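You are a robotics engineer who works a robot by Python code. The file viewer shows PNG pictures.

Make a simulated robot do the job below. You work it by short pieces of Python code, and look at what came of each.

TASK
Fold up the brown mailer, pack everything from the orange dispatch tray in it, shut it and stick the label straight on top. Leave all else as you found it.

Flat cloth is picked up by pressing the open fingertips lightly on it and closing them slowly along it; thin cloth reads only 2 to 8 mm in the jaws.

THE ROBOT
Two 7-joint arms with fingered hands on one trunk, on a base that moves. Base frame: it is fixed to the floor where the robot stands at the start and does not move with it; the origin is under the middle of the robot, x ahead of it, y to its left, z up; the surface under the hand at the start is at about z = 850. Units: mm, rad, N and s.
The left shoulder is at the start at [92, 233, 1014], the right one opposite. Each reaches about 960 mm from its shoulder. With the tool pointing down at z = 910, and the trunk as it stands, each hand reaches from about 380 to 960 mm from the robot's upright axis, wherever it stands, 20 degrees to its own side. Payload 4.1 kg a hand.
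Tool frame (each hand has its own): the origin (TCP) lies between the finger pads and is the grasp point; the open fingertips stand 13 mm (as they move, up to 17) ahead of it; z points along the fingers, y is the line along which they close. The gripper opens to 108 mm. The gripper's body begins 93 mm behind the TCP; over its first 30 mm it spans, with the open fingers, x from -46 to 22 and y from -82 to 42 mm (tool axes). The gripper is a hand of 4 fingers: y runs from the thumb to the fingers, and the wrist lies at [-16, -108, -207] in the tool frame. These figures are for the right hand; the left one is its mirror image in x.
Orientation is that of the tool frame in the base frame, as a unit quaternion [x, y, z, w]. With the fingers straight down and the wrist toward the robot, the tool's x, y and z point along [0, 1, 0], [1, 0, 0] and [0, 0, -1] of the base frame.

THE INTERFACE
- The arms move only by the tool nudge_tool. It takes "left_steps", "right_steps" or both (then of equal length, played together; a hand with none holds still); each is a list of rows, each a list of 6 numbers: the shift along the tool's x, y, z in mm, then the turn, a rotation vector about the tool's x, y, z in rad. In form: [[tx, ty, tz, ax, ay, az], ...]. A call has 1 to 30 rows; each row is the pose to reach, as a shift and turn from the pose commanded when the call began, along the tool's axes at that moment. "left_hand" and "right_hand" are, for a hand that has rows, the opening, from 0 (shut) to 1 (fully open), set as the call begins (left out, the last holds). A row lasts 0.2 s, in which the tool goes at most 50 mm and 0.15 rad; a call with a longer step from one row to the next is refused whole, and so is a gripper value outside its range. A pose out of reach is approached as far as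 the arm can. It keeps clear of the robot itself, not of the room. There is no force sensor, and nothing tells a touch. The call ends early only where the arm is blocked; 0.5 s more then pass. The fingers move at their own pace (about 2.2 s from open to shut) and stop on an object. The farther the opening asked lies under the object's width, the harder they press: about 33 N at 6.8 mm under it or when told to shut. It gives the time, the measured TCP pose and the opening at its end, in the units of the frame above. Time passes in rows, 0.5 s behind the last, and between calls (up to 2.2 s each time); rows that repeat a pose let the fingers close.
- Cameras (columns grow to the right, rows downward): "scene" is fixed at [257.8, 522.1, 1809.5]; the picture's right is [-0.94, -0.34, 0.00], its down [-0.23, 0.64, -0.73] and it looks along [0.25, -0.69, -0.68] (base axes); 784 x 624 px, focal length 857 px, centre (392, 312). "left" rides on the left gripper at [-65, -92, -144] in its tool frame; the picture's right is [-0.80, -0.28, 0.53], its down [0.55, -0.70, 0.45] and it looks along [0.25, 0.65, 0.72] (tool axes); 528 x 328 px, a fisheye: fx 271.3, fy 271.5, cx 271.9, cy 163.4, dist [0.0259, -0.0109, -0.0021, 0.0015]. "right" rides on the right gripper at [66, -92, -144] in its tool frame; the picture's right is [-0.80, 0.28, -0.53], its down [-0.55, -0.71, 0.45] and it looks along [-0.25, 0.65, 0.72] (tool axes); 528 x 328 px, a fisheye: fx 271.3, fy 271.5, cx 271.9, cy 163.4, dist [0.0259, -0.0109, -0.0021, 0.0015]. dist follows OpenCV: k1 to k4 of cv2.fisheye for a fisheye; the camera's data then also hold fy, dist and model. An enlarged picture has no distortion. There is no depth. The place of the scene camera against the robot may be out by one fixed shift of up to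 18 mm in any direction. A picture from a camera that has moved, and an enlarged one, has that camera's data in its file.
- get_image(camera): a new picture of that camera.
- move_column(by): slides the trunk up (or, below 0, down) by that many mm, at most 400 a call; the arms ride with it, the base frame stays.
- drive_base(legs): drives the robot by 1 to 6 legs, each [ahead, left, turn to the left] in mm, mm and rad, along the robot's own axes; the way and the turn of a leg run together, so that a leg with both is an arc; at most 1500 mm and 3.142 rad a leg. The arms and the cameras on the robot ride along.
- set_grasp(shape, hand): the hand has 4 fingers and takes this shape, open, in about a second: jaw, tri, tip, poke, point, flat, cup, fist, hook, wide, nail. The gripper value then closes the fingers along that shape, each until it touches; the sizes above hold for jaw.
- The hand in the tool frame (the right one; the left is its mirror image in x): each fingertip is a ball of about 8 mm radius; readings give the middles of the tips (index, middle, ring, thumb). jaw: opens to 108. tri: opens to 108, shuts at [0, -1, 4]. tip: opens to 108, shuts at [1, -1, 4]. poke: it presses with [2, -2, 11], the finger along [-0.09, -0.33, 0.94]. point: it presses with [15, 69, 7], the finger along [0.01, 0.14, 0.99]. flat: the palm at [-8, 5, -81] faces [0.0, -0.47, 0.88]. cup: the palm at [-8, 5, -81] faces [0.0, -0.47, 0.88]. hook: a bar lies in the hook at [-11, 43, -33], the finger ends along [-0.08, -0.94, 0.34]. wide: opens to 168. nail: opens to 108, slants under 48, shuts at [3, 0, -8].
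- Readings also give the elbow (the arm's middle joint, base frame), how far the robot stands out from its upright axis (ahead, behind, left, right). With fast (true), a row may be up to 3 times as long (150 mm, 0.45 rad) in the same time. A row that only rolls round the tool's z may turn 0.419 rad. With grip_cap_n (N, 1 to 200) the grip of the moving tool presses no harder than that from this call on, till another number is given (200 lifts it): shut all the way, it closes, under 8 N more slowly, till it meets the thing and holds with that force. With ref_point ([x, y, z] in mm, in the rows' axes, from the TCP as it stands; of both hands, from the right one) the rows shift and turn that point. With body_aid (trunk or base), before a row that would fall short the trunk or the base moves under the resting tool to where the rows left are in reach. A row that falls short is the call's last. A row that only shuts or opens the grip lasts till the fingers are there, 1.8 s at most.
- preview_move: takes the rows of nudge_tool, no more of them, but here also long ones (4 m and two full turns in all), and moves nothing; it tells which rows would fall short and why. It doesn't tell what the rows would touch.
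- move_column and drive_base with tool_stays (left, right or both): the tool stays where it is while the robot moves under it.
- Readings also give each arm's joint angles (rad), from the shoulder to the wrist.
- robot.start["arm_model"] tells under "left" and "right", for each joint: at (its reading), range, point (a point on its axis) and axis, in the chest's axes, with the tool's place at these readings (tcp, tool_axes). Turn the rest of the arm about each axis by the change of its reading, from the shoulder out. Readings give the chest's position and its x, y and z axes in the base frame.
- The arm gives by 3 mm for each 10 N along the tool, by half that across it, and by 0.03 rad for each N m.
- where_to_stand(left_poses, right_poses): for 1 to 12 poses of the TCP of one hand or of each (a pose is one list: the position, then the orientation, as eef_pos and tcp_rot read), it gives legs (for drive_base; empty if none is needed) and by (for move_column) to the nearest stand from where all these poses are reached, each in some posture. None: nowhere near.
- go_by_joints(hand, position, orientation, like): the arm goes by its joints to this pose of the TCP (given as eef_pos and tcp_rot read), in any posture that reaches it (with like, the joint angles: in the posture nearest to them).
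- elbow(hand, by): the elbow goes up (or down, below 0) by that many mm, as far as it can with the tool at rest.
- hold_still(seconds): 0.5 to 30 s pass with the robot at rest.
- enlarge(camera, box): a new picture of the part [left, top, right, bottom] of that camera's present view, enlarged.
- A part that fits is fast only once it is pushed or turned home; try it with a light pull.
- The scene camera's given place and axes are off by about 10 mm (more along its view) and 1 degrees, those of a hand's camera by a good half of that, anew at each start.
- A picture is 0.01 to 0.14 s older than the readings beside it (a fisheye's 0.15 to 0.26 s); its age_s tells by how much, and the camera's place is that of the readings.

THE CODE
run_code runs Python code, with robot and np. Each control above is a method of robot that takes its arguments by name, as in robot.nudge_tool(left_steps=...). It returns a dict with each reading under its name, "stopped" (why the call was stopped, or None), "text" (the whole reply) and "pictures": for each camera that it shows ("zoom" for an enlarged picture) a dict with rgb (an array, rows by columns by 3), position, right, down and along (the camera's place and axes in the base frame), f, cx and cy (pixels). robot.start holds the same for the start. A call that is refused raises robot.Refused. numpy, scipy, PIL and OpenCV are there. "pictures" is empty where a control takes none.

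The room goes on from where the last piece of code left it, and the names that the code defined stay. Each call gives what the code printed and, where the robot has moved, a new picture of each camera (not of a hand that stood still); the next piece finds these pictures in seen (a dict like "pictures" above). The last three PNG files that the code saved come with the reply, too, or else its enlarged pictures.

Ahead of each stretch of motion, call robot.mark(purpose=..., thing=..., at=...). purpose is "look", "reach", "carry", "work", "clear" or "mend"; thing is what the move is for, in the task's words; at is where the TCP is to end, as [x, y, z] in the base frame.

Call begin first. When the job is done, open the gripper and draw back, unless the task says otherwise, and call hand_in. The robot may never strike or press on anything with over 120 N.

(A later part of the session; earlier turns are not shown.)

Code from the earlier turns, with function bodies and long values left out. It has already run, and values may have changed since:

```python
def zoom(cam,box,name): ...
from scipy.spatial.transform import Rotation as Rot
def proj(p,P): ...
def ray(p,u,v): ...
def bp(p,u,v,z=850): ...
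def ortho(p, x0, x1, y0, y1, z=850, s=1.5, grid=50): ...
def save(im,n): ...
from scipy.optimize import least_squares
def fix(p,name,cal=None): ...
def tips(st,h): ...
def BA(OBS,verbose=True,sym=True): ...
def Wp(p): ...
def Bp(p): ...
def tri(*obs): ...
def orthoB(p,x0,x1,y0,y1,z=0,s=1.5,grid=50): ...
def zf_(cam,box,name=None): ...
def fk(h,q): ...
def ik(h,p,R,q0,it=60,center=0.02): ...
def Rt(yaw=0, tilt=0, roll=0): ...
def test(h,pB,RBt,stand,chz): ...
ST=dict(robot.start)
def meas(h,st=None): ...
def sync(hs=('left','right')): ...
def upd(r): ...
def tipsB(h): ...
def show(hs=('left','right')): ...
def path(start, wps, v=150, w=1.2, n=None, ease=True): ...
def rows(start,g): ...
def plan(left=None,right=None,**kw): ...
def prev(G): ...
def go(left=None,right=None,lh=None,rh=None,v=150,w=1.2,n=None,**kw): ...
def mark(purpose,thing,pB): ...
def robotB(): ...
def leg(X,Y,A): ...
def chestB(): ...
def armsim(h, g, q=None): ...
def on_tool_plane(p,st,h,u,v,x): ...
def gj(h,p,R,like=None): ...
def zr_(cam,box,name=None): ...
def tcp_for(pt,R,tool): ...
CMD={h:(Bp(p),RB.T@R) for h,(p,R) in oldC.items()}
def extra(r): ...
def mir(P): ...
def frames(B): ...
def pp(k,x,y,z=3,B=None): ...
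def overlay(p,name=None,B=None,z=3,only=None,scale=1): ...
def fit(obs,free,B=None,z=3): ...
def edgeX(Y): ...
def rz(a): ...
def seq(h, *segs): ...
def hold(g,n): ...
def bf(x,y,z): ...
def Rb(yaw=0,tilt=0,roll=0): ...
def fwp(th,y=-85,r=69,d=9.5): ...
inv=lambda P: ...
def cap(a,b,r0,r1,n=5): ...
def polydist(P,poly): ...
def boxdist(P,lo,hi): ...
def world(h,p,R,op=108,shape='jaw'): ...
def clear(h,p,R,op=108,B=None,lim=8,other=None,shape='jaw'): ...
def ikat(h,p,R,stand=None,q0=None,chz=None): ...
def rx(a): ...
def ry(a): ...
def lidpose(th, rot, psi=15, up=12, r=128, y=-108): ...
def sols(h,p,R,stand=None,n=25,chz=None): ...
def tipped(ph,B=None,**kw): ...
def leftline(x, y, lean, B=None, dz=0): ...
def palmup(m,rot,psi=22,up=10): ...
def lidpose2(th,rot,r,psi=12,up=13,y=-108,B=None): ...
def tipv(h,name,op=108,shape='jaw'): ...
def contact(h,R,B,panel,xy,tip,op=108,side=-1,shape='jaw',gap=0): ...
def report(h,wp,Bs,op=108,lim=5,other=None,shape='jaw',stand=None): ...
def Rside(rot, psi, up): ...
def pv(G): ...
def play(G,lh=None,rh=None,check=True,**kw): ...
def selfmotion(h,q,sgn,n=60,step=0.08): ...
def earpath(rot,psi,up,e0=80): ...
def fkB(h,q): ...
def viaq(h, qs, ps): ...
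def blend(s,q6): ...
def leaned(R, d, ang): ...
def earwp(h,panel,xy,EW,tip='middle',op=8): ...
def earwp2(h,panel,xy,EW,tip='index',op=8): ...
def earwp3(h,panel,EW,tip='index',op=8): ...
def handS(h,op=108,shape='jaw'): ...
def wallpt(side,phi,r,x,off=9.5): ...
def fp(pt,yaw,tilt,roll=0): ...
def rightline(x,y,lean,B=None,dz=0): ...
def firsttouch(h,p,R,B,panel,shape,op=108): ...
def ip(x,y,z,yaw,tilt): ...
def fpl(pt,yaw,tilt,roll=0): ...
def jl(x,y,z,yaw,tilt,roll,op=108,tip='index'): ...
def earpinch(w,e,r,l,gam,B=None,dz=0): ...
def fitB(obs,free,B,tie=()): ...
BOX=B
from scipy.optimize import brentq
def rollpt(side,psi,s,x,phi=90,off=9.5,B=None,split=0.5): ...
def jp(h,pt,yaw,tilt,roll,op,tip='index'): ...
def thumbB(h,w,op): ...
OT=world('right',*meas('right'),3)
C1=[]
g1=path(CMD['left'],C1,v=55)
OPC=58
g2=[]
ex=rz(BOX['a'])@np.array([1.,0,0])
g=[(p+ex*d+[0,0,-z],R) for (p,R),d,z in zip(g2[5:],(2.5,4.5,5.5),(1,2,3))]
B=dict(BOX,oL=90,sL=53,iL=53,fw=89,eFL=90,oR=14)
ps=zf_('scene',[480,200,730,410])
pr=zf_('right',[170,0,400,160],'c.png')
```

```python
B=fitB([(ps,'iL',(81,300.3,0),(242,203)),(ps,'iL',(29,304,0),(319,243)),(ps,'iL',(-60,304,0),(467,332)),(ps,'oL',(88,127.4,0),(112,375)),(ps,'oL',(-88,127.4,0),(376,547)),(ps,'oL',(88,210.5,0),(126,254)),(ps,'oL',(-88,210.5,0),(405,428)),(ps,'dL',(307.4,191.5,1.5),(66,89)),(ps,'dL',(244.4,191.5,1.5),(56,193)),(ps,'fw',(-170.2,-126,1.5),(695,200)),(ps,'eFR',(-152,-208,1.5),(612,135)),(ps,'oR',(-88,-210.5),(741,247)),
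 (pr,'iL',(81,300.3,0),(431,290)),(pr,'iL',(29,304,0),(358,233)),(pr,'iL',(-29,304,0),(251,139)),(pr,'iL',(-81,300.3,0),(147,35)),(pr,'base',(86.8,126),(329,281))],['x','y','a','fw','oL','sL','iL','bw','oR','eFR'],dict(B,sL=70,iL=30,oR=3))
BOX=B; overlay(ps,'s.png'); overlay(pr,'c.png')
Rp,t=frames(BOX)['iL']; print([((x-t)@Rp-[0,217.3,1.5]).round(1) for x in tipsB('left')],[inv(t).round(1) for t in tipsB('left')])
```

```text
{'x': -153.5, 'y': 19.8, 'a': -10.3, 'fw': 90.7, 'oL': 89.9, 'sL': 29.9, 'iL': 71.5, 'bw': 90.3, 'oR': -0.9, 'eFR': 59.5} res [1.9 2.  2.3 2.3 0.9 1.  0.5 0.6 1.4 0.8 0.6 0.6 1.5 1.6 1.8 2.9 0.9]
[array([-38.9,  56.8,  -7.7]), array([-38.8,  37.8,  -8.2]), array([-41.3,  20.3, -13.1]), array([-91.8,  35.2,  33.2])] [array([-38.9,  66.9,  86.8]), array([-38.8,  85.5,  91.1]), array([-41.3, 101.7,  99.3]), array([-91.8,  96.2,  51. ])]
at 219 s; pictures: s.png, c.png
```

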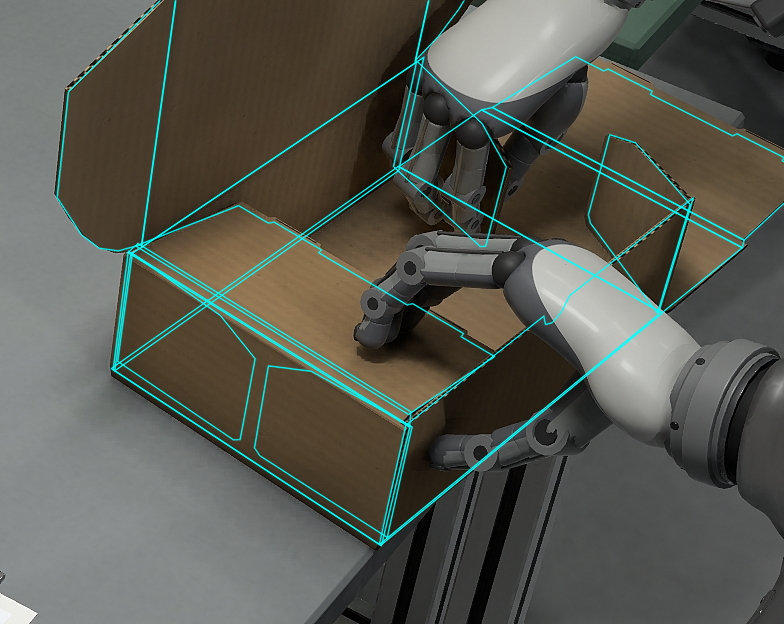

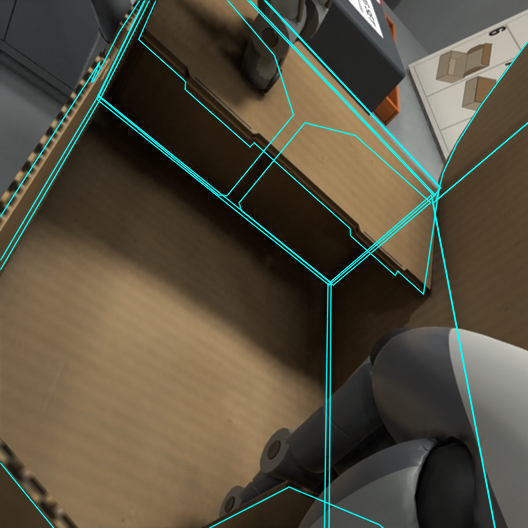

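```python
TT=np.array(ST['left_fingertips']); pL,RL=CMD['left']
Ic=inv(pL+RL@TT[0]); Tc=inv(pL+RL@TT[3]); print('cmd index',Ic.round(1),'cmd thumb',Tc.round(1))
def lp(I,yaw,tilt,roll,tt): R=Rb(yaw,tilt,roll); return bf(*I)-R@tt,R
g=[]
for dI,rl,dx in(((0,0.3,-4),23,-0.8),((0,1,-9),28,-1.6),((0,2.2,-14),33,-2)):
    I=Ic+dI; tl=brentq(lambda t:inv((lambda w:w[0]+w[1]@TT[3])(lp(I,-4,t,rl,TT[0])))[0]-(Tc[0]+dx),0,70); w=lp(I,-4,tl,rl,TT[0]); g.append(w)
    print(round(tl,1),[inv(w[0]+w[1]@t).round() for t in TT],[c for c in clear('left',*w,55,dict(BOX,sL=58,iL=60),6,OT) if 'tip' not in c])
play({'left':g}); show(['left']); print([inv(t).round(1) for t in tipsB('left')])
B=dict(BOX,sL=58,iL=60)
ps=zf_('scene',[480,200,730,410]); overlay(ps,'s.png',B); pr=zf_('right',[170,0,400,160],'c.png'); pl=zf_('scene',[500,250,630,390],'l.png')
```

```text
cmd index [-38.   70.8  80.5] cmd thumb [-90.8 100.5  44.7]
36.7 [array([-38.,  71.,  77.]), array([-38.,  89.,  82.]), array([-40., 105.,  91.]), array([-92., 102.,  43.])] ['thumb/fw 3']
35.4 [array([-38.,  72.,  72.]), array([-38.,  90.,  79.]), array([-41., 104.,  89.]), array([-92., 105.,  42.])] ['thumb/fw 4']
34.6 [array([-38.,  73.,  67.]), array([-38.,  90.,  75.]), array([-41., 104.,  87.]), array([-93., 108.,  40.])] ['index/iL 1', 'thumb/fw 4']
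left t 219.8 tcp [-204.7   117.74   58.8 ] dev [-1.61 -4.49  1.48] rotdev [-0.51 -0.08 -0.18] open 56.3 
   q [ 1.07  0.9  -1.71  2.17 -0.35 -1.49  1.37] elbow [-429.  451.  246.] 
   tips [[-178.1, 94.1, 69.3], [-176.2, 110.0, 76.8], [-176.6, 124.9, 88.4], [-229.1, 141.7, 40.6]] 
   tool tips [[-8.1, 36.0, 3.6], [9.3, 33.1, 4.2], [27.6, 30.9, 0.2], [4.7, -38.3, 3.3]]
[array([-37.5,  68.8,  69.3]), array([-38.5,  84.7,  76.8]), array([-41.5,  99.3,  88.4]), array([-96.2, 106.5,  40.6])]
at 220 s; pictures: scene, left, s.png, c.png, l.png
```

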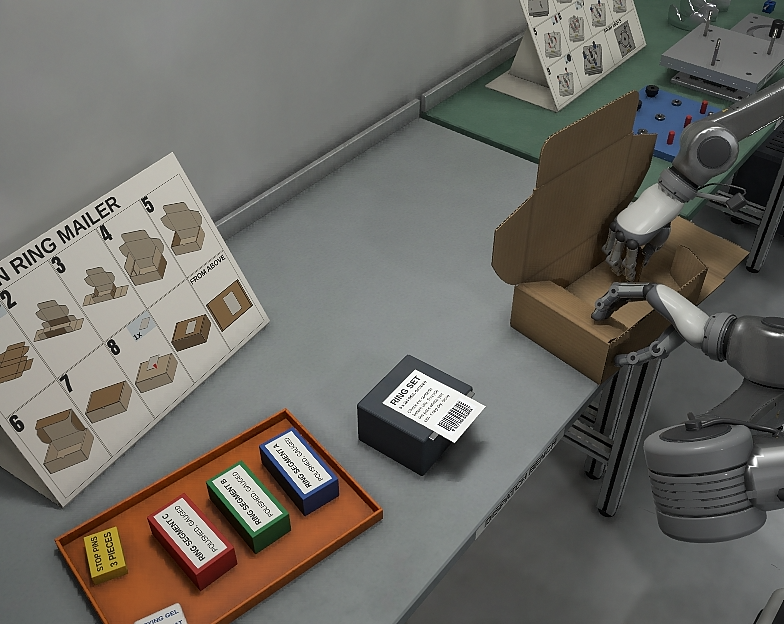

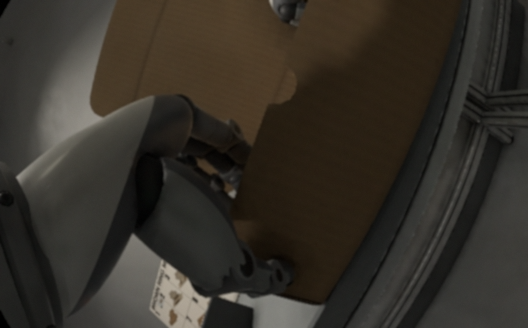

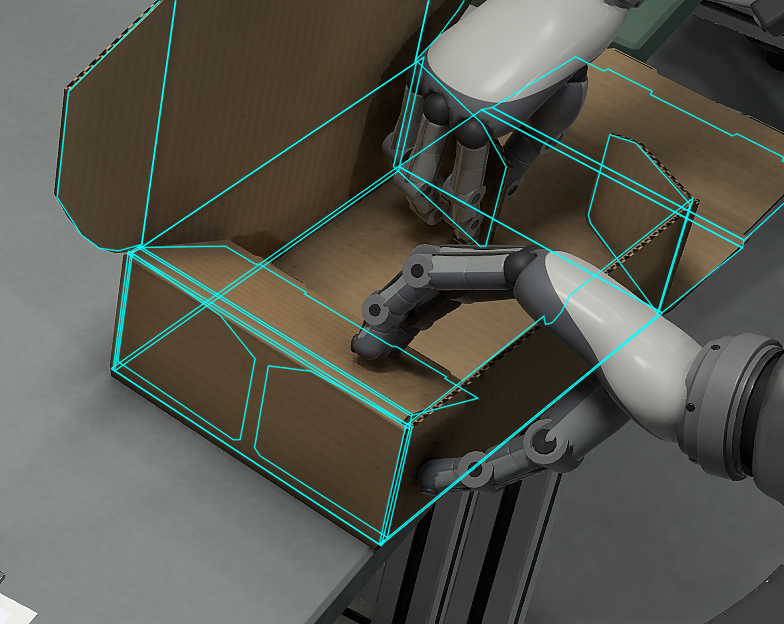

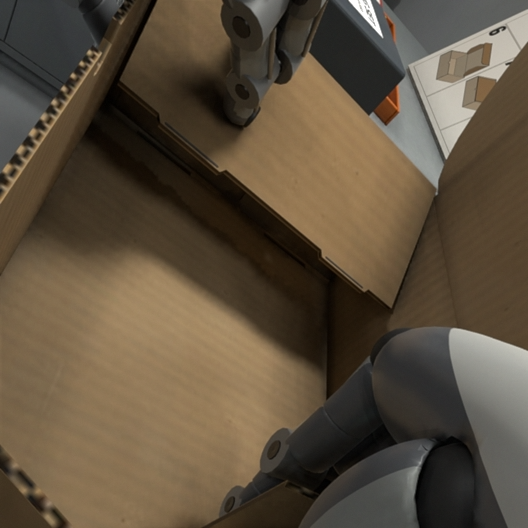

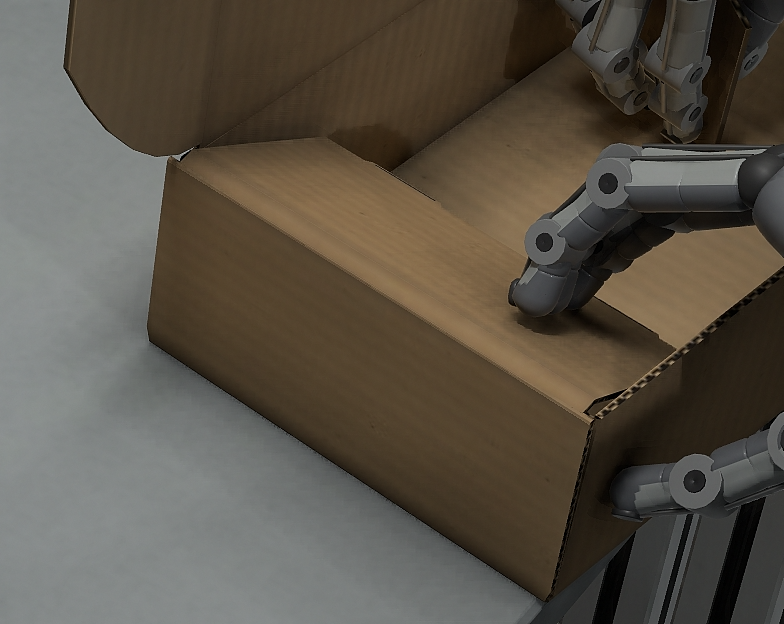

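```python
def orient(h,op,beta,drop,m,eps,R0_,ti=None):
    # hand turned so that the thumb tip lies at azimuth beta (0: toward the robot, 90: outward) from the index tip, drop lower; finger row along the face with normal m
    sd=1 if h=='left' else -1; v=tipv(h,'thumb',op)-tipv(h,'index',op); D=np.linalg.norm(v); Rr=np.sqrt(D*D-drop*drop); b=np.radians(beta)
    want=rz(BOX['a'])@np.array([-Rr*np.cos(b),sd*Rr*np.sin(b),-drop]); mm=rz(BOX['a'])@np.array(m,float)
    f=lambda x:(lambda R:np.r_[(R@v-want)/D,sd*R[:,0]@mm-eps])(Rot.from_rotvec(x).as_matrix()@R0_)
    return Rot.from_rotvec(least_squares(f,np.zeros(3)).x).as_matrix()@R0_
pL,RL=CMD['left']; Icm=pL+RL@tipv('left','index',58); print(inv(Icm),inv(pL+RL@tipv('left','thumb',58)),RL[:,0]@rz(BOX['a'])@[0,-.44,.9])
m116=[0,-.44,.9]; g=[]; R_=RL
for op,be,dr,eps in((75,35,28,.05),(85,39,28,.05),(92,44,28,.05),(92,50,28,.05),(92,56,28,.05),(92,62,28,.05),(92,67,28,.05)):
    R_=orient('left',op,be,dr,m116,eps,R_); w=(Icm-R_@tipv('left','index',op),R_); g.append(w)
    print(op,be,thumbB('left',w,op).round(),round(np.degrees(Rot.from_matrix(R_@([CMD['left']]+g)[-2][1].T).magnitude()),1),[c for c in clear('left',*w,op,dict(BOX,sL=58,iL=58,fw=82),6,OT) if 'tip/iL' not in c])
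print(pv({'left':g}))
```

```text
[-36.24  72.77  66.92] [-94.79 108.79  40.46] 0.12205898373245273
75 35 [-107.  122.   39.] 10.3 ['index/iL 0', 'middle/iL 4', 'thumbtip/fw 4', 'thumbtip/eFL 5']
85 39 [-111.  134.   39.] 5.5 ['index/iL 0', 'middle/iL 4']
92 44 [-111.  145.   39.] 5.9 ['index/iL 0', 'middle/iL 4']
92 50 [-103.  152.   39.] 6.5 ['index/iL -1', 'middle/iL 3']
92 56 [-94. 159.  39.] 6.7 ['index/iL -1', 'middle/iL 3']
92 62 [-85. 165.  39.] 6.9 ['index/iL -1', 'middle/iL 3']
92 67 [-77. 168.  39.] 5.9 ['index/iL -1', 'middle/iL 3']
(True, 'every row is in reach')
at 220 s; pictures: scene
```

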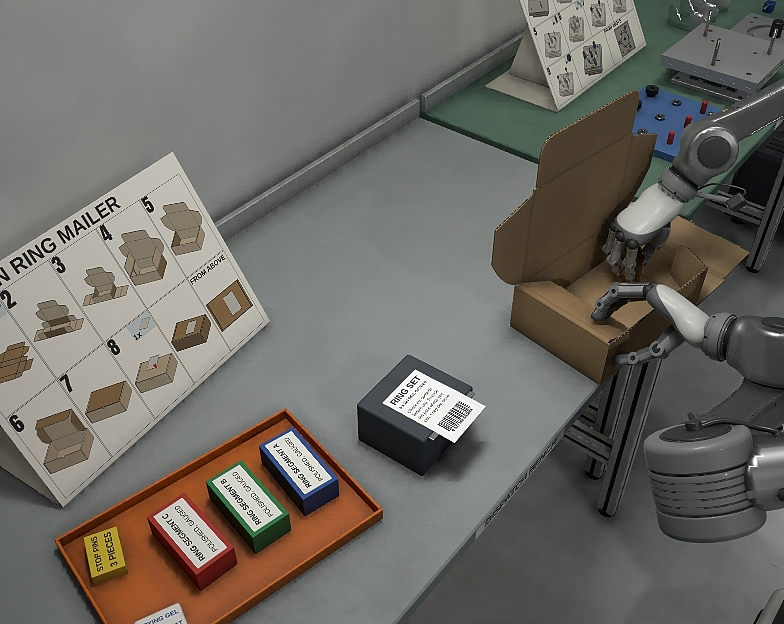

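```python
g=[]; R_=RL
for op,be,dr,eps in((75,34,31,.11),(85,38,31,.08),(92,44,30,.06),(92,50,30,.05),(92,56,30,.05),(92,62,30,.05),(92,67,30,.05)):
    R_=orient('left',op,be,dr,m116,eps,R_); w=(Icm-R_@tipv('left','index',op),R_); g.append(w)
print([round(np.degrees(Rot.from_matrix(a[1]@b[1].T).magnitude()),1) for a,b in zip(g,[CMD['left']]+g)])
play({'left':g},lh=92/108); show(['left']); print([inv(t).round(1) for t in tipsB('left')])
ps=zf_('scene',[480,200,730,410]); overlay(ps,'s.png',B); pr=zf_('right',[150,0,400,160],'c.png'); pl=zf_('left',[200,40,440,300],'l.png')
```

```text
[np.float64(4.7), np.float64(7.0), np.float64(8.1), np.float64(6.9), np.float64(6.7), np.float64(6.9), np.float64(5.9)]
left t 221.7 tcp [-189.14  148.23   58.5 ] dev [-1.64 -1.28  3.41] rotdev [-0.13  0.16 -0.19] open 91.4 
   q [ 1.1   1.25 -1.58  1.92 -0.34 -0.09  1.33] elbow [-494.  540.  326.] 
   tips [[-177.2, 96.1, 70.2], [-162.1, 104.3, 75.7], [-148.8, 111.9, 85.8], [-199.6, 198.2, 39.3]] 
   tool tips [[-8.7, 53.9, 4.6], [9.3, 53.3, 5.0], [27.1, 54.4, 0.7], [6.5, -54.1, 3.0]]
[array([-37. ,  70.8,  70.2]), array([-23.6,  81.6,  75.7]), array([-11.9,  91.4,  85.8]), array([-77.3, 167.3,  39.3])]
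at 222 s; pictures: scene, left, s.png, c.png, l.png
```

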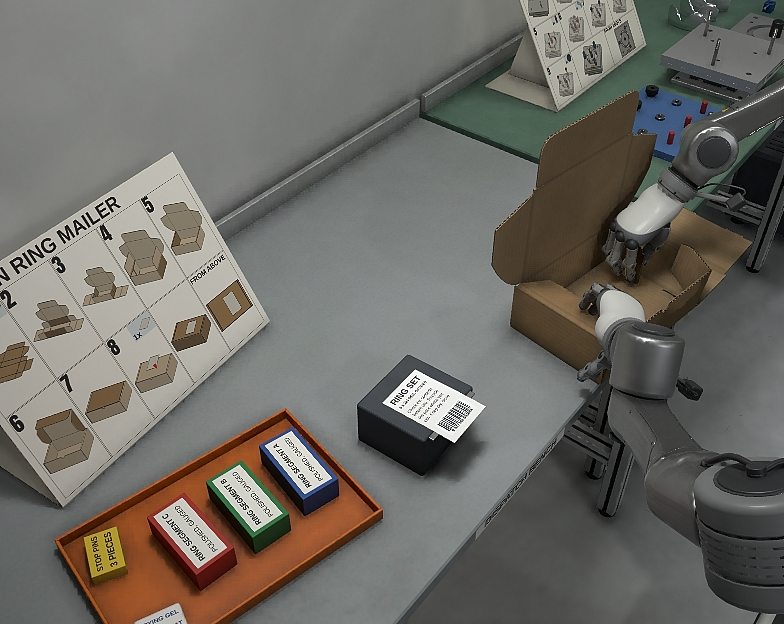

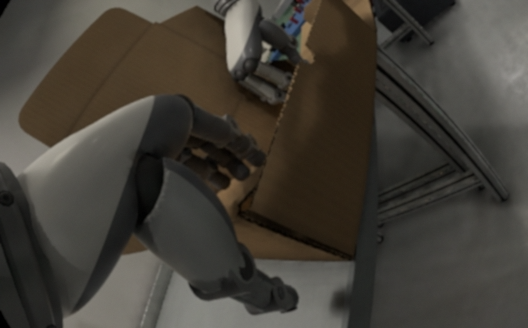

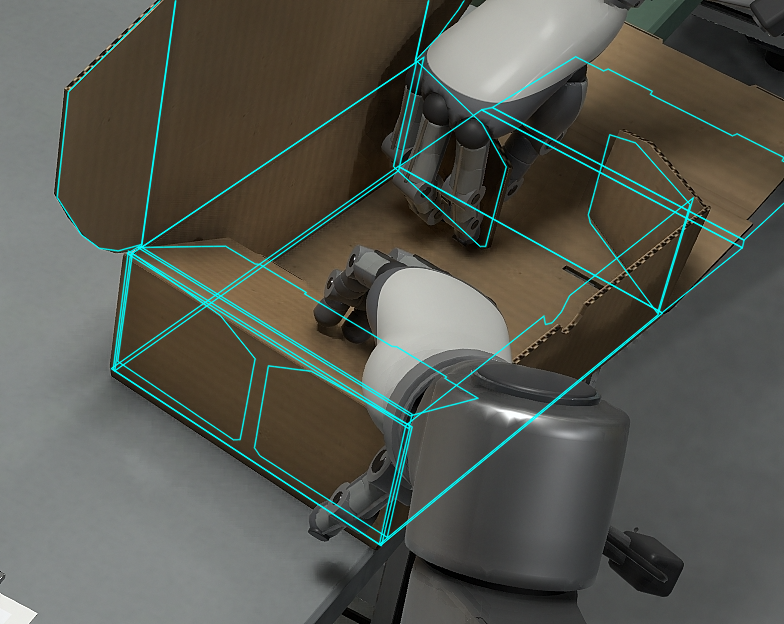

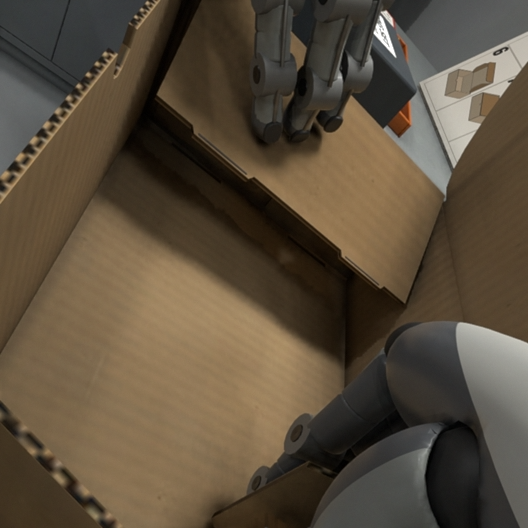

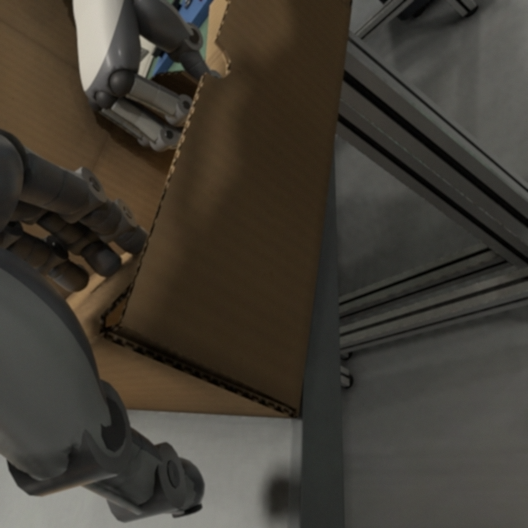

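```python
g=[]; R_=CMD['left'][1]
for op,be,dr,eps in((75,72,28,.05),(65,78,27,.04),(58,84,27,.03),(56,90,27,.02),(56,95,28,.01),(56,98.6,28,0)):
    R_=orient('left',op,be,dr,m116,eps,R_); w=(Icm-R_@tipv('left','index',op),R_); g.append(w)
    print(thumbB('left',w,op).round(),[c for c in clear('left',*w,op,dict(BOX,sL=58,iL=58,fw=84),6,OT) if '/iL' not in c])
print([round(float(np.degrees(Rot.from_matrix(a[1]@b[1].T).magnitude())),1) for a,b in zip(g,[CMD['left']]+g)])
play({'left':g},lh=56/108); show(['left']); print([inv(t).round(1) for t in tipsB('left')])
B=dict(BOX,sL=58,iL=58,fw=84)
ps=zf_('scene',[480,200,730,410]); overlay(ps,'s.png',B); pr=zf_('right',[150,0,400,160],'c.png'); pl=zf_('left',[180,40,440,300],'l.png')
```

```text
[-63. 155.  39.] []
[-52. 147.  40.] []
[-43. 141.  40.] ['thumbtip/oL 4']
[-36. 139.  40.] ['thumbtip/eFL 6', 'thumbtip/oL 2']
[-30. 138.  39.] ['thumbtip/eFL 5', 'thumbtip/oL 2']
[-26. 138.  39.] ['thumbtip/eFL 4', 'thumbtip/oL 1']
[5.3, 7.1, 7.5, 8.5, 7.5, 5.8]
left t 223.4 tcp [-164.59  129.54   57.8 ] dev [-2.17 -0.4   2.1 ] rotdev [-0.44  0.11 -0.22] open 70.5 
   q [ 1.19  0.95 -1.58  1.19 -0.22  1.05  1.23] elbow [-420.  456.  296.] 
   tips [[-179.5, 88.9, 73.6], [-160.9, 84.1, 74.8], [-143.9, 84.3, 77.0], [-155.7, 161.4, 38.8]] 
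   tool tips [[-8.8, 45.1, 3.9], [10.3, 47.4, 4.1], [27.1, 45.9, 1.4], [4.0, -37.8, 3.0]]
[array([-38. ,  63.3,  73.6]), array([-18.8,  62. ,  74.8]), array([-2.2, 65.2, 77. ]), array([-27.5, 138.9,  38.8])]
at 223 s; pictures: scene, left, s.png, c.png, l.png
```

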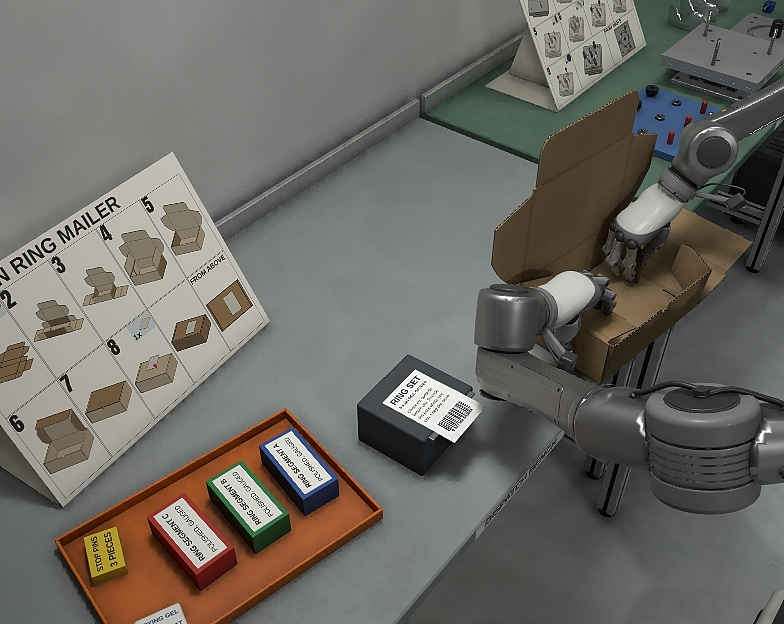

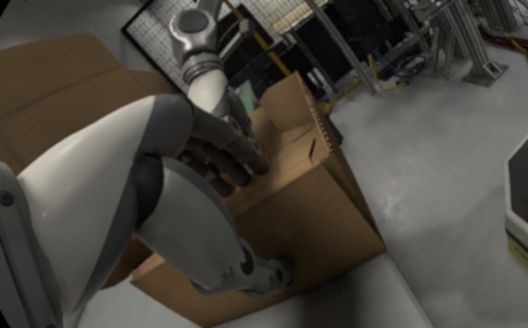

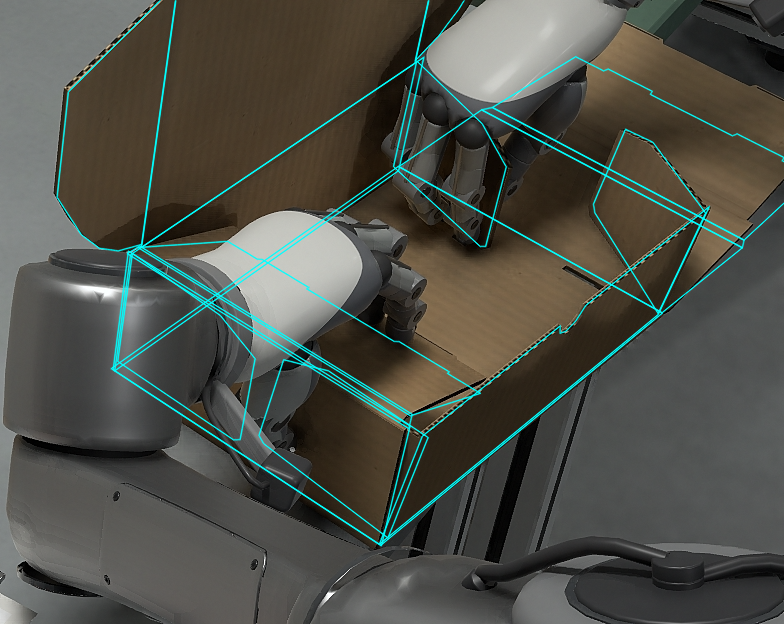

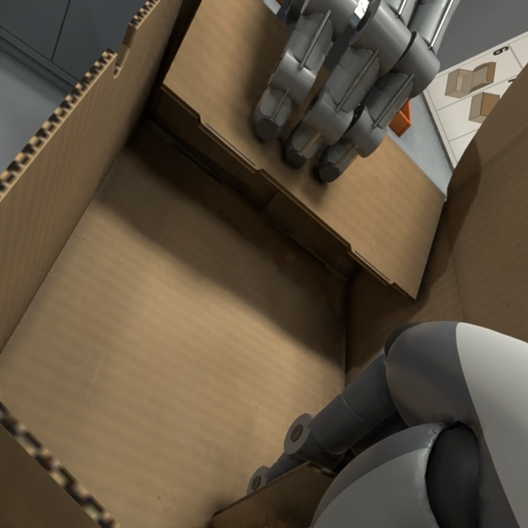

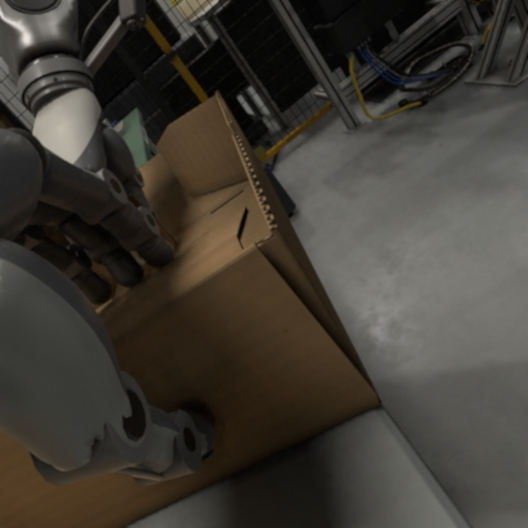

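```python
def cage(h,psi,s,zt=39,x=-36,yt=137.0,off=8.5,dz=0):
    sd=1 if h=='left' else -1
    I=inv(rollpt(sd,psi,s,x,off=off)[0]); d=np.array([sd*yt-I[1],zt-I[2]]); op=np.linalg.norm(d)-14.6
    tl=np.degrees(np.arctan2(-d[1],abs(d[0]))); R=Rb(-90*sd,tl+np.degrees(np.arctan2(1,op+14.6)),0)
    return (bf(*I)+[0,0,dz]-R@tipv(h,'index',op),R),op,tl
for psi in(116,126,136,147,158,170,180): w,op,tl=cage('left',psi,57); print(psi,round(op,1),round(tl,1),inv(w[0]).round(1),thumbB('left',w,op).round(1),[c for c in clear('left',*w,op,dict(BOX,sL=psi/2,iL=psi/2,fw=84),5,OT) if 'tip' not in c])
print(inv(CMD['left'][0]))
g=path(CMD['left'],[cage('left',126,57)[0],cage('left',137,57)[0]],n=4); op=cage('left',137,57)[1]
play({'left':g},lh=op/108,grip_cap_n=16); show(['left']); print([inv(t).round(1) for t in tipsB('left')])
pr=zf_('right',[150,0,400,160],'c.png'); pl=zf_('left',[180,40,440,300],'l.png')
```

```text
116 62.6 24.4 [-27.  103.3  58.1] [-23.4 137.4  39.9] ['index/iL 5']
126 55.7 18.3 [-27.  104.8  53.3] [-23.9 137.3  39.9] ['index/iL 5']
136 48.4 12.0 [-27.  107.   48.9] [-24.4 137.2  40. ] ['index/iL 4']
147 39.9 4.6 [-27.  110.2  44.7] [-25.  137.1  40. ] ['index/iL 4', 'thumb/oL 5']
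158 31.0 -3.5 [-27.  114.1  41.1] [-25.7 137.   40. ] ['index/iL 4', 'thumb/oL 4']
170 21.1 -13.7 [-27.  119.   38.2] [-26.4 136.8  40. ] ['index/iL 4', 'thumb/oL 3', 'thumb/sL 5']
180 12.8 -24.6 [-27.  123.2  36.5] [-27.1 136.6  39.9] ['index/iL 5', 'thumb/eFL 2', 'thumb/oL -2', 'thumb/sL 0', 'thumb/iL 5']
[-28.5  106.79  55.7 ]
left t 224.7 tcp [-161.13  128.22   50.1 ] dev [-0.27 -1.89  1.58] rotdev [-0.57  0.45 -0.22] open 62.6 
   q [ 1.33  0.93 -1.71  1.18 -0.36  1.03  1.37] elbow [-401.  434.  327.] 
   tips [[-177.4, 88.5, 56.2], [-159.3, 84.6, 55.8], [-142.7, 79.0, 58.8], [-152.0, 160.6, 40.8]] 
   tool tips [[-8.8, 42.3, 3.5], [9.7, 42.8, 3.9], [27.1, 45.9, 1.4], [3.1, -34.7, 1.6]]
[array([-35.9,  63.3,  56.2]), array([-17.4,  62.7,  55.8]), array([ 0.1, 60.2, 58.8]), array([-23.8, 138.8,  40.8])]
at 225 s; pictures: scene, left, c.png, l.png
```

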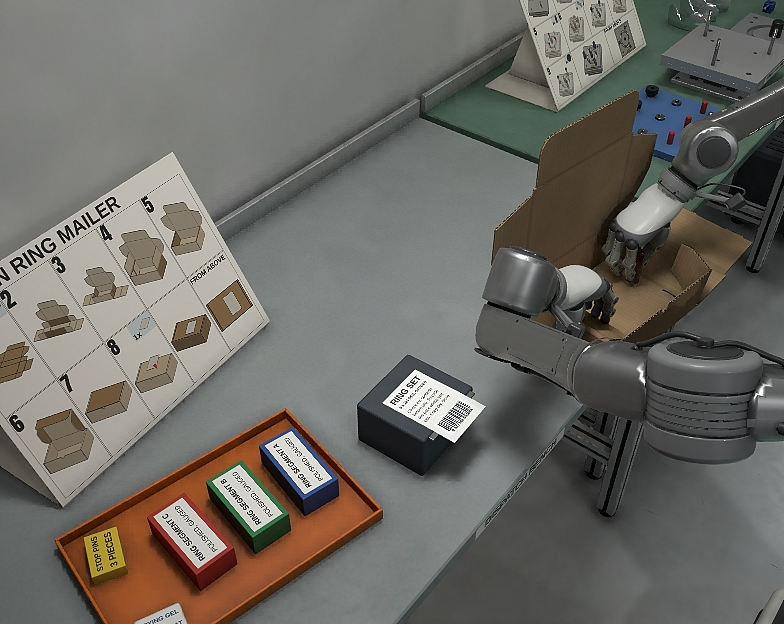

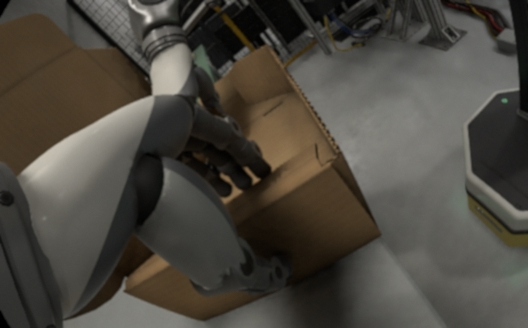

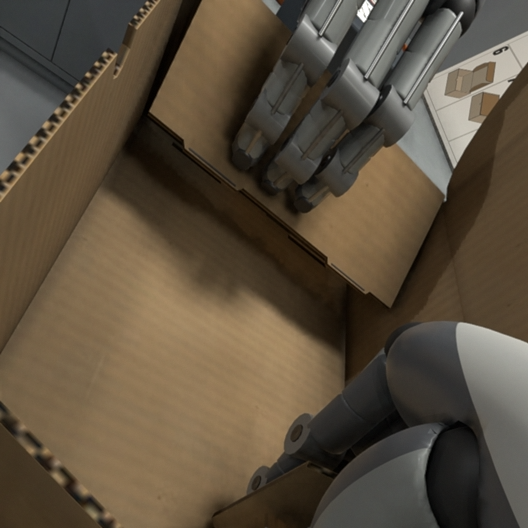

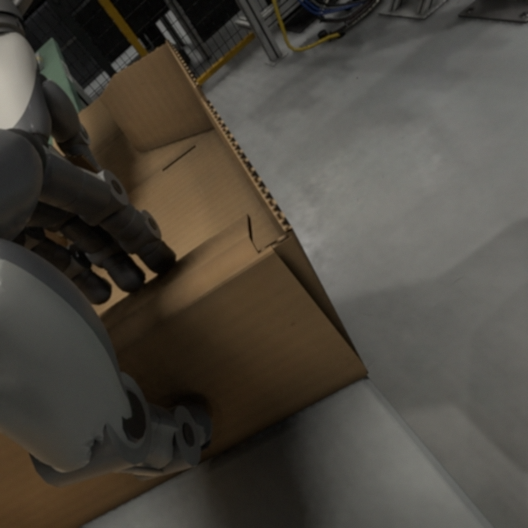

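```python
g=path(CMD['left'],[cage('left',146,61,zt=36)[0],cage('left',155,60,zt=33)[0]],n=4); op=cage('left',155,60,zt=33)[1]; print(op,[inv(p).round() for p,R in g])
play({'left':g},lh=(op-6)/108,grip_cap_n=22); show(); print([inv(t).round(1) for t in tipsB('left')])
pr=zf_('right',[150,0,400,160],'c.png'); pl=zf_('left',[180,40,440,300],'l.png')
```

```text
34.75247717998574 [array([-27., 107.,  48.]), array([-27., 108.,  45.]), array([-27., 109.,  41.]), array([-27., 113.,  38.])]
left t 226.0 tcp [-159.96  135.82   41.4 ] dev [-0.06  0.45  3.77] rotdev [-0.1   0.33 -0.25] open 49.4 
   q [ 1.4   0.91 -1.79  1.19 -0.47  0.99  1.46] elbow [-387.  422.  350.] 
   tips [[-175.2, 104.6, 39.8], [-155.3, 100.0, 40.7], [-141.0, 88.1, 42.7], [-153.0, 161.2, 38.1]] 
   tool tips [[-9.3, 33.3, 4.0], [11.1, 34.2, 3.0], [27.4, 43.4, 1.6], [2.2, -26.4, 1.5]]
right t 226.0 tcp [-143.66  -85.61   17.2 ] dev [ 0.86 -0.21 12.32] rotdev [ 0.1  -0.61 -0.25] open 0.6 
   q [ 1.51  0.79 -1.87  1.35 -0.9   0.43  2.34] elbow [-399. -403.  369.] 
   tips [[-149.0, -79.0, 13.3], [-133.1, -86.8, 16.4], [-118.7, -94.6, 20.9], [-147.8, -93.5, 15.3]] 
   tool tips [[7.9, 3.9, 3.1], [-10.0, 3.2, 1.8], [-26.7, 1.9, -1.1], [0.8, -8.9, 1.9]]
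[array([-36.6,  79.6,  39.8]), array([-16.2,  78.6,  40.7]), array([ 0.1, 69.5, 42.7]), array([-24.8, 139.2,  38.1])]
at 227 s; pictures: scene, left, c.png, l.png
```

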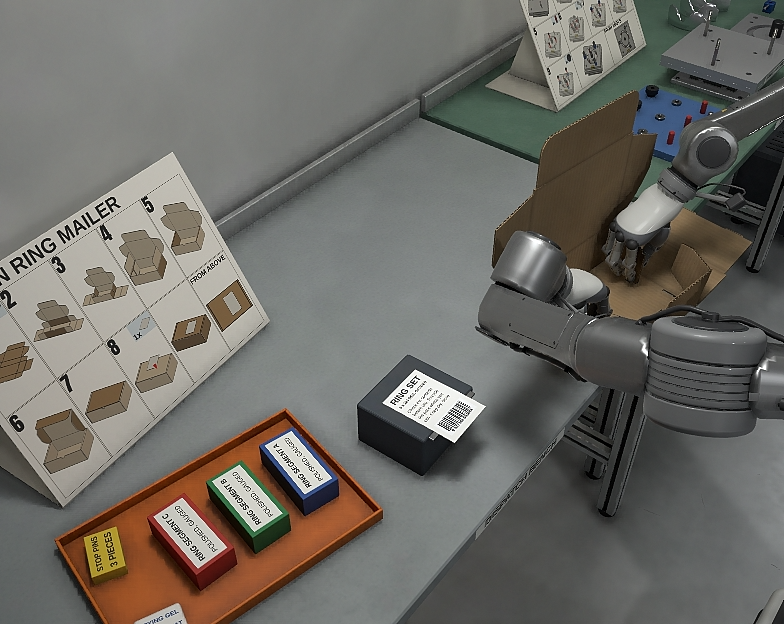

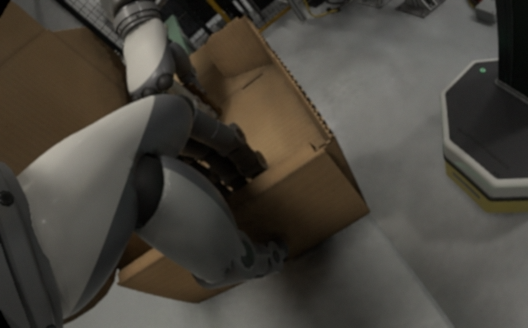

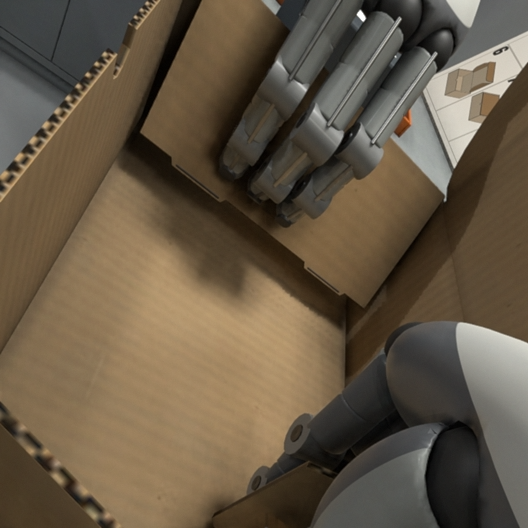

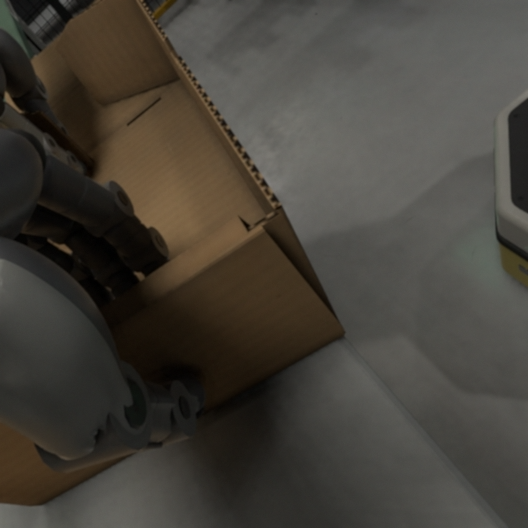

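```python
W_=[cage('left',165,61,zt=30,yt=138)[0],cage('left',178,60,zt=28,yt=138)[0]]
g=path(CMD['left'],W_,n=9,ease=False); print([inv(p).round() for p,R in g[::2]])
r=play({'left':g},lh=0.0,grip_cap_n=30); print(r['text'][:600]); show(); print([inv(t).round(1) for t in tipsB('left')])
pr=zf_('right',[180,0,370,130],'c.png'); pl=zf_('left',[180,40,440,300],'l.png')
```

```text
[array([-27., 113.,  37.]), array([-27., 115.,  34.]), array([-27., 118.,  33.]), array([-27., 120.,  31.]), array([-27., 124.,  30.])]
t: 230.4
left_eef_pos: [301.4, -453.2, 887.0]
left_tcp_rot: [0.97, -0.24, 0.004, -0.028]
left_opening: 18.9
left_shape: jaw
left_fingertips: [[-8.2, 12.6, 1.6], [10.5, 14.4, 1.9], [26.9, 15.1, -0.7], [-2.0, -6.7, 0.0]]
left_joint angles: [1.47, 0.897, -1.864, 1.204, -0.553, 0.962, 1.545]
left_elbow: [165.3, -129.2, 1217.7]
right_eef_pos: [247.6, -680.4, 866.5]
right_tcp_rot: [0.354, 0.934, -0.019, 0.045]
right_opening: 0.5
right_shape: jaw
right_fingertips: [[8.1, 2.9, 3.4], [-9.9, 1.8, 1.0], [-26.5, 0.9, -0.1], [1.3, -10.4, 2.2]]
right_joint angles: [1.503, 0.785, -1.866, 1.34, -0.894, 0.429,
left t 230.4 tcp [-159.66  144.52   37.  ] dev [-1.76 -1.87  6.98] rotdev [-0.68  0.45 -0.  ] open 18.9 
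   q [ 1.47  0.9  -1.86  1.2  -0.55  0.96  1.54] elbow [-387.  413.  368.] 
   tips [[-170.0, 133.7, 34.7], [-151.9, 128.6, 34.2], [-135.9, 124.8, 36.7], [-160.4, 151.5, 37.4]] 
   tool tips [[-8.2, 12.6, 1.6], [10.5, 14.4, 1.9], [26.9, 15.1, -0.7], [-2.0, -6.7, 0.0]]
right t 230.4 tcp [-142.69  -88.35   16.5 ] dev [ 1.83 -2.95 11.62] rotdev [ 0.1  -0.61 -0.35] open 0.5 
   q [ 1.5   0.79 -1.87  1.34 -0.89  0.43  2.34] elbow [-398. -403.  367.] 
   tips [[-148.6, -82.6, 12.3], [-132.9, -90.8, 16.5], [-118.2, -98.3, 19.2], [-147.9, -97.4, 14.2]] 
   tool tips [[8.1, 2.9, 3.4], [-9.9, 1.8, 1.0], [-26.5, 0.9, -0.1], [1.3, -10.4, 2.2]]
[array([-36.6, 109.1,  34.7]), array([-17.9, 107.4,  34.2]), array([ -1.5, 106.5,  36.7]), array([-30.4, 128.3,  37.4])]
at 230 s; pictures: scene, left, c.png, l.png
```

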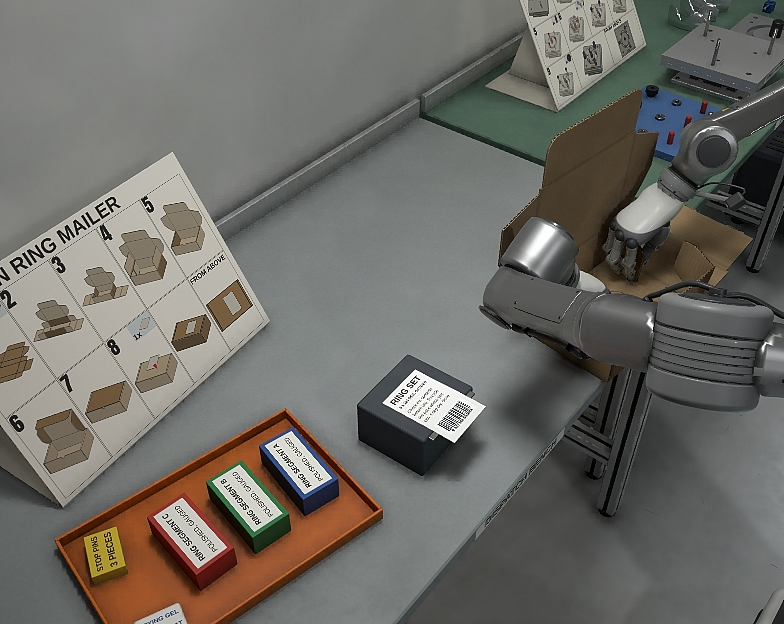

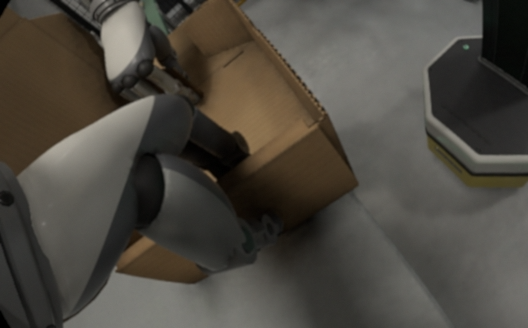

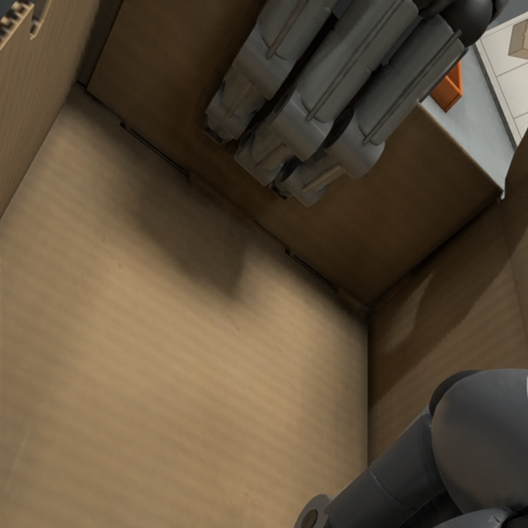

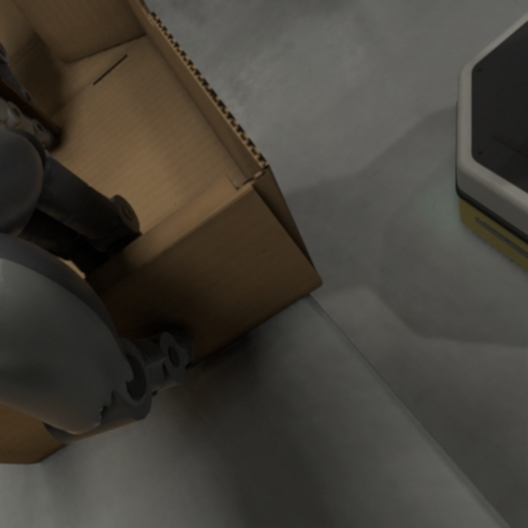

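```python
print(r['text'][560:]); print([k for k in r if k not in ('pictures','text')])
pr=zf_('right',[205,10,275,70],'a.png'); pr2=zf_('right',[265,40,335,100],'b.png'); ps=zf_('scene',[590,320,660,390],'s.png')
```

```text
503, 0.785, -1.866, 1.34, -0.894, 0.429, 2.342]
right_elbow: [-90.0, -903.9, 1217.0]
left joints allow a turn about the tool's z of: [5.061, -1.047]
trunk travel left (down, up): [-694.0, 246.0]
robot x, y, heading: [-376.8, -391.1, -0.343]
stands out: [745.0, 289.0, 511.0, 473.0]
chest position: [-375.0, -391.0, 1184.8]
chest axes: [[0.9413, -0.3376, -0.0018], [0.3376, 0.9413, -0.0002], [0.0018, -0.0004, 1.0]]
['stopped', 't', 'left_eef_pos', 'left_tcp_rot', 'left_opening', 'left_shape', 'left_fingertips', 'left_joint angles', 'left_elbow', 'right_eef_pos', 'right_tcp_rot', 'right_opening', 'right_shape', 'right_fingertips', 'right_joint angles', 'right_elbow', "left joints allow a turn about the tool's z of", 'trunk travel left (down, up)', 'robot x, y, heading', 'stands out', 'chest position', 'chest axes']
at 230 s; pictures: a.png, b.png, s.png
```

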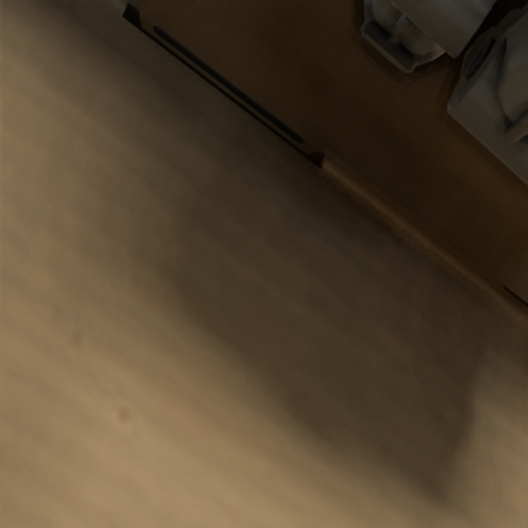

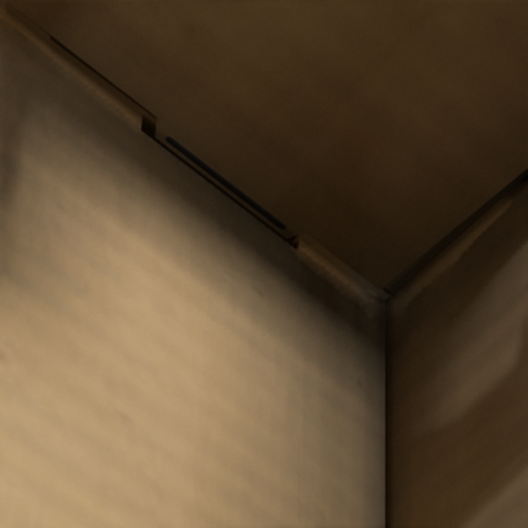

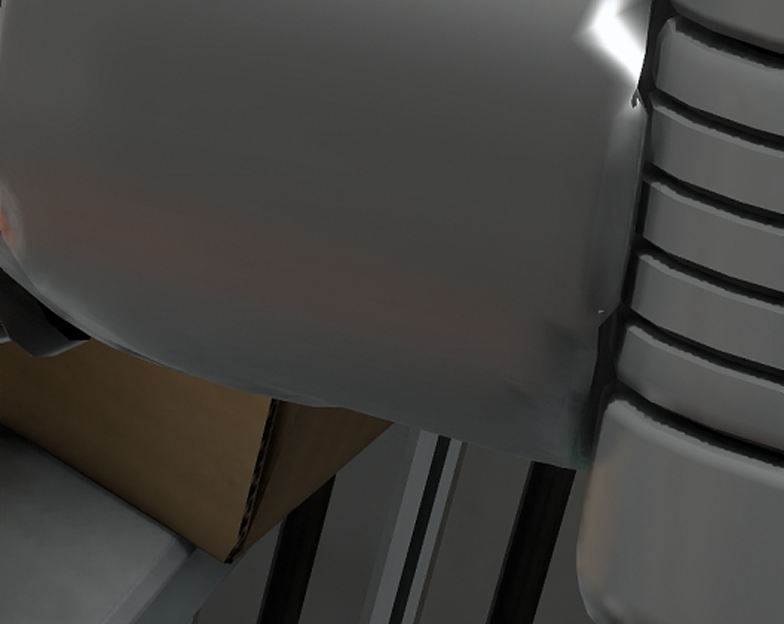

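```python
pL,RL=CMD['left']; ey=rz(BOX['a'])@np.array([0,1.,0])
c=pL+RL@np.array([0,-1,1.])
def about(w,c,axis,deg,shift=(0,0,0)):
    Q=Rot.from_rotvec(np.array(axis,float)*np.radians(deg)).as_matrix(); return c+Q@(w[0]-c)+np.array(shift,float),Q@w[1]
g=[about((pL,RL),c,ex,d,ey*s+[0,0,-z]) for d,s,z in((4,2,0),(8,4,0.5),(12,4.5,1),(16,4.5,1.5))]
print([ (w[1][:,2]@ey).round(2) for w in g],[c_ for c_ in clear('left',*g[-1],10,dict(BOX,sL=90,iL=90,fw=84),6,OT) if 'tip' not in c_])
r=play({'left':g}); show(); print([inv(t).round(1) for t in tipsB('left')]); print([k for k in r if k not in ST or 'click' in k],'click' in r['text'])
pr=zf_('right',[205,10,275,70],'a.png'); pr2=zf_('right',[265,40,335,100],'b.png'); pl=zf_('left',[180,40,440,300],'l.png')
```

```text
[np.float64(0.14), np.float64(0.21), np.float64(0.28), np.float64(0.34)] ['index/eFL 2', 'index/oL 6', 'index/iL -1', 'middle/iL 4', 'ring/iL 5', 'thumb/eFL 6', 'thumb/oL 1', 'thumb/sL 1', 'thumb/iL 6']
left t 231.7 tcp [-158.89  143.71   38.  ] dev [-1.74 -6.89  9.81] rotdev [-0.55  0.49  0.03] open 17.1 
   q [ 1.63  0.81 -2.03  1.23 -0.73  0.93  1.77] elbow [-371.  369.  410.] 
   tips [[-170.0, 132.8, 33.4], [-150.9, 129.1, 31.4], [-134.3, 126.8, 34.5], [-158.7, 150.7, 39.6]] 
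   tool tips [[-9.0, 13.6, 0.2], [10.5, 14.4, 1.9], [27.2, 12.7, -0.9], [-1.1, -7.0, 0.8]]
right t 231.7 tcp [-142.86  -88.5    16.6 ] dev [ 1.66 -3.1  11.72] rotdev [ 0.23 -0.51 -0.46] open 0.5 
   q [ 1.5   0.78 -1.86  1.34 -0.89  0.43  2.34] elbow [-397. -405.  370.] 
   tips [[-148.7, -82.7, 12.4], [-133.0, -90.9, 16.5], [-118.4, -98.5, 19.2], [-148.1, -97.6, 14.3]] 
   tool tips [[8.1, 2.9, 3.4], [-9.9, 1.8, 1.0], [-26.5, 0.9, -0.1], [1.3, -10.4, 2.2]]
[array([-36.5, 108.2,  33.4]), array([-17. , 108. ,  31.4]), array([ -0.3, 108.7,  34.5]), array([-28.6, 127.8,  39.6])]
[] False
at 232 s; pictures: scene, left, a.png, b.png, l.png
```

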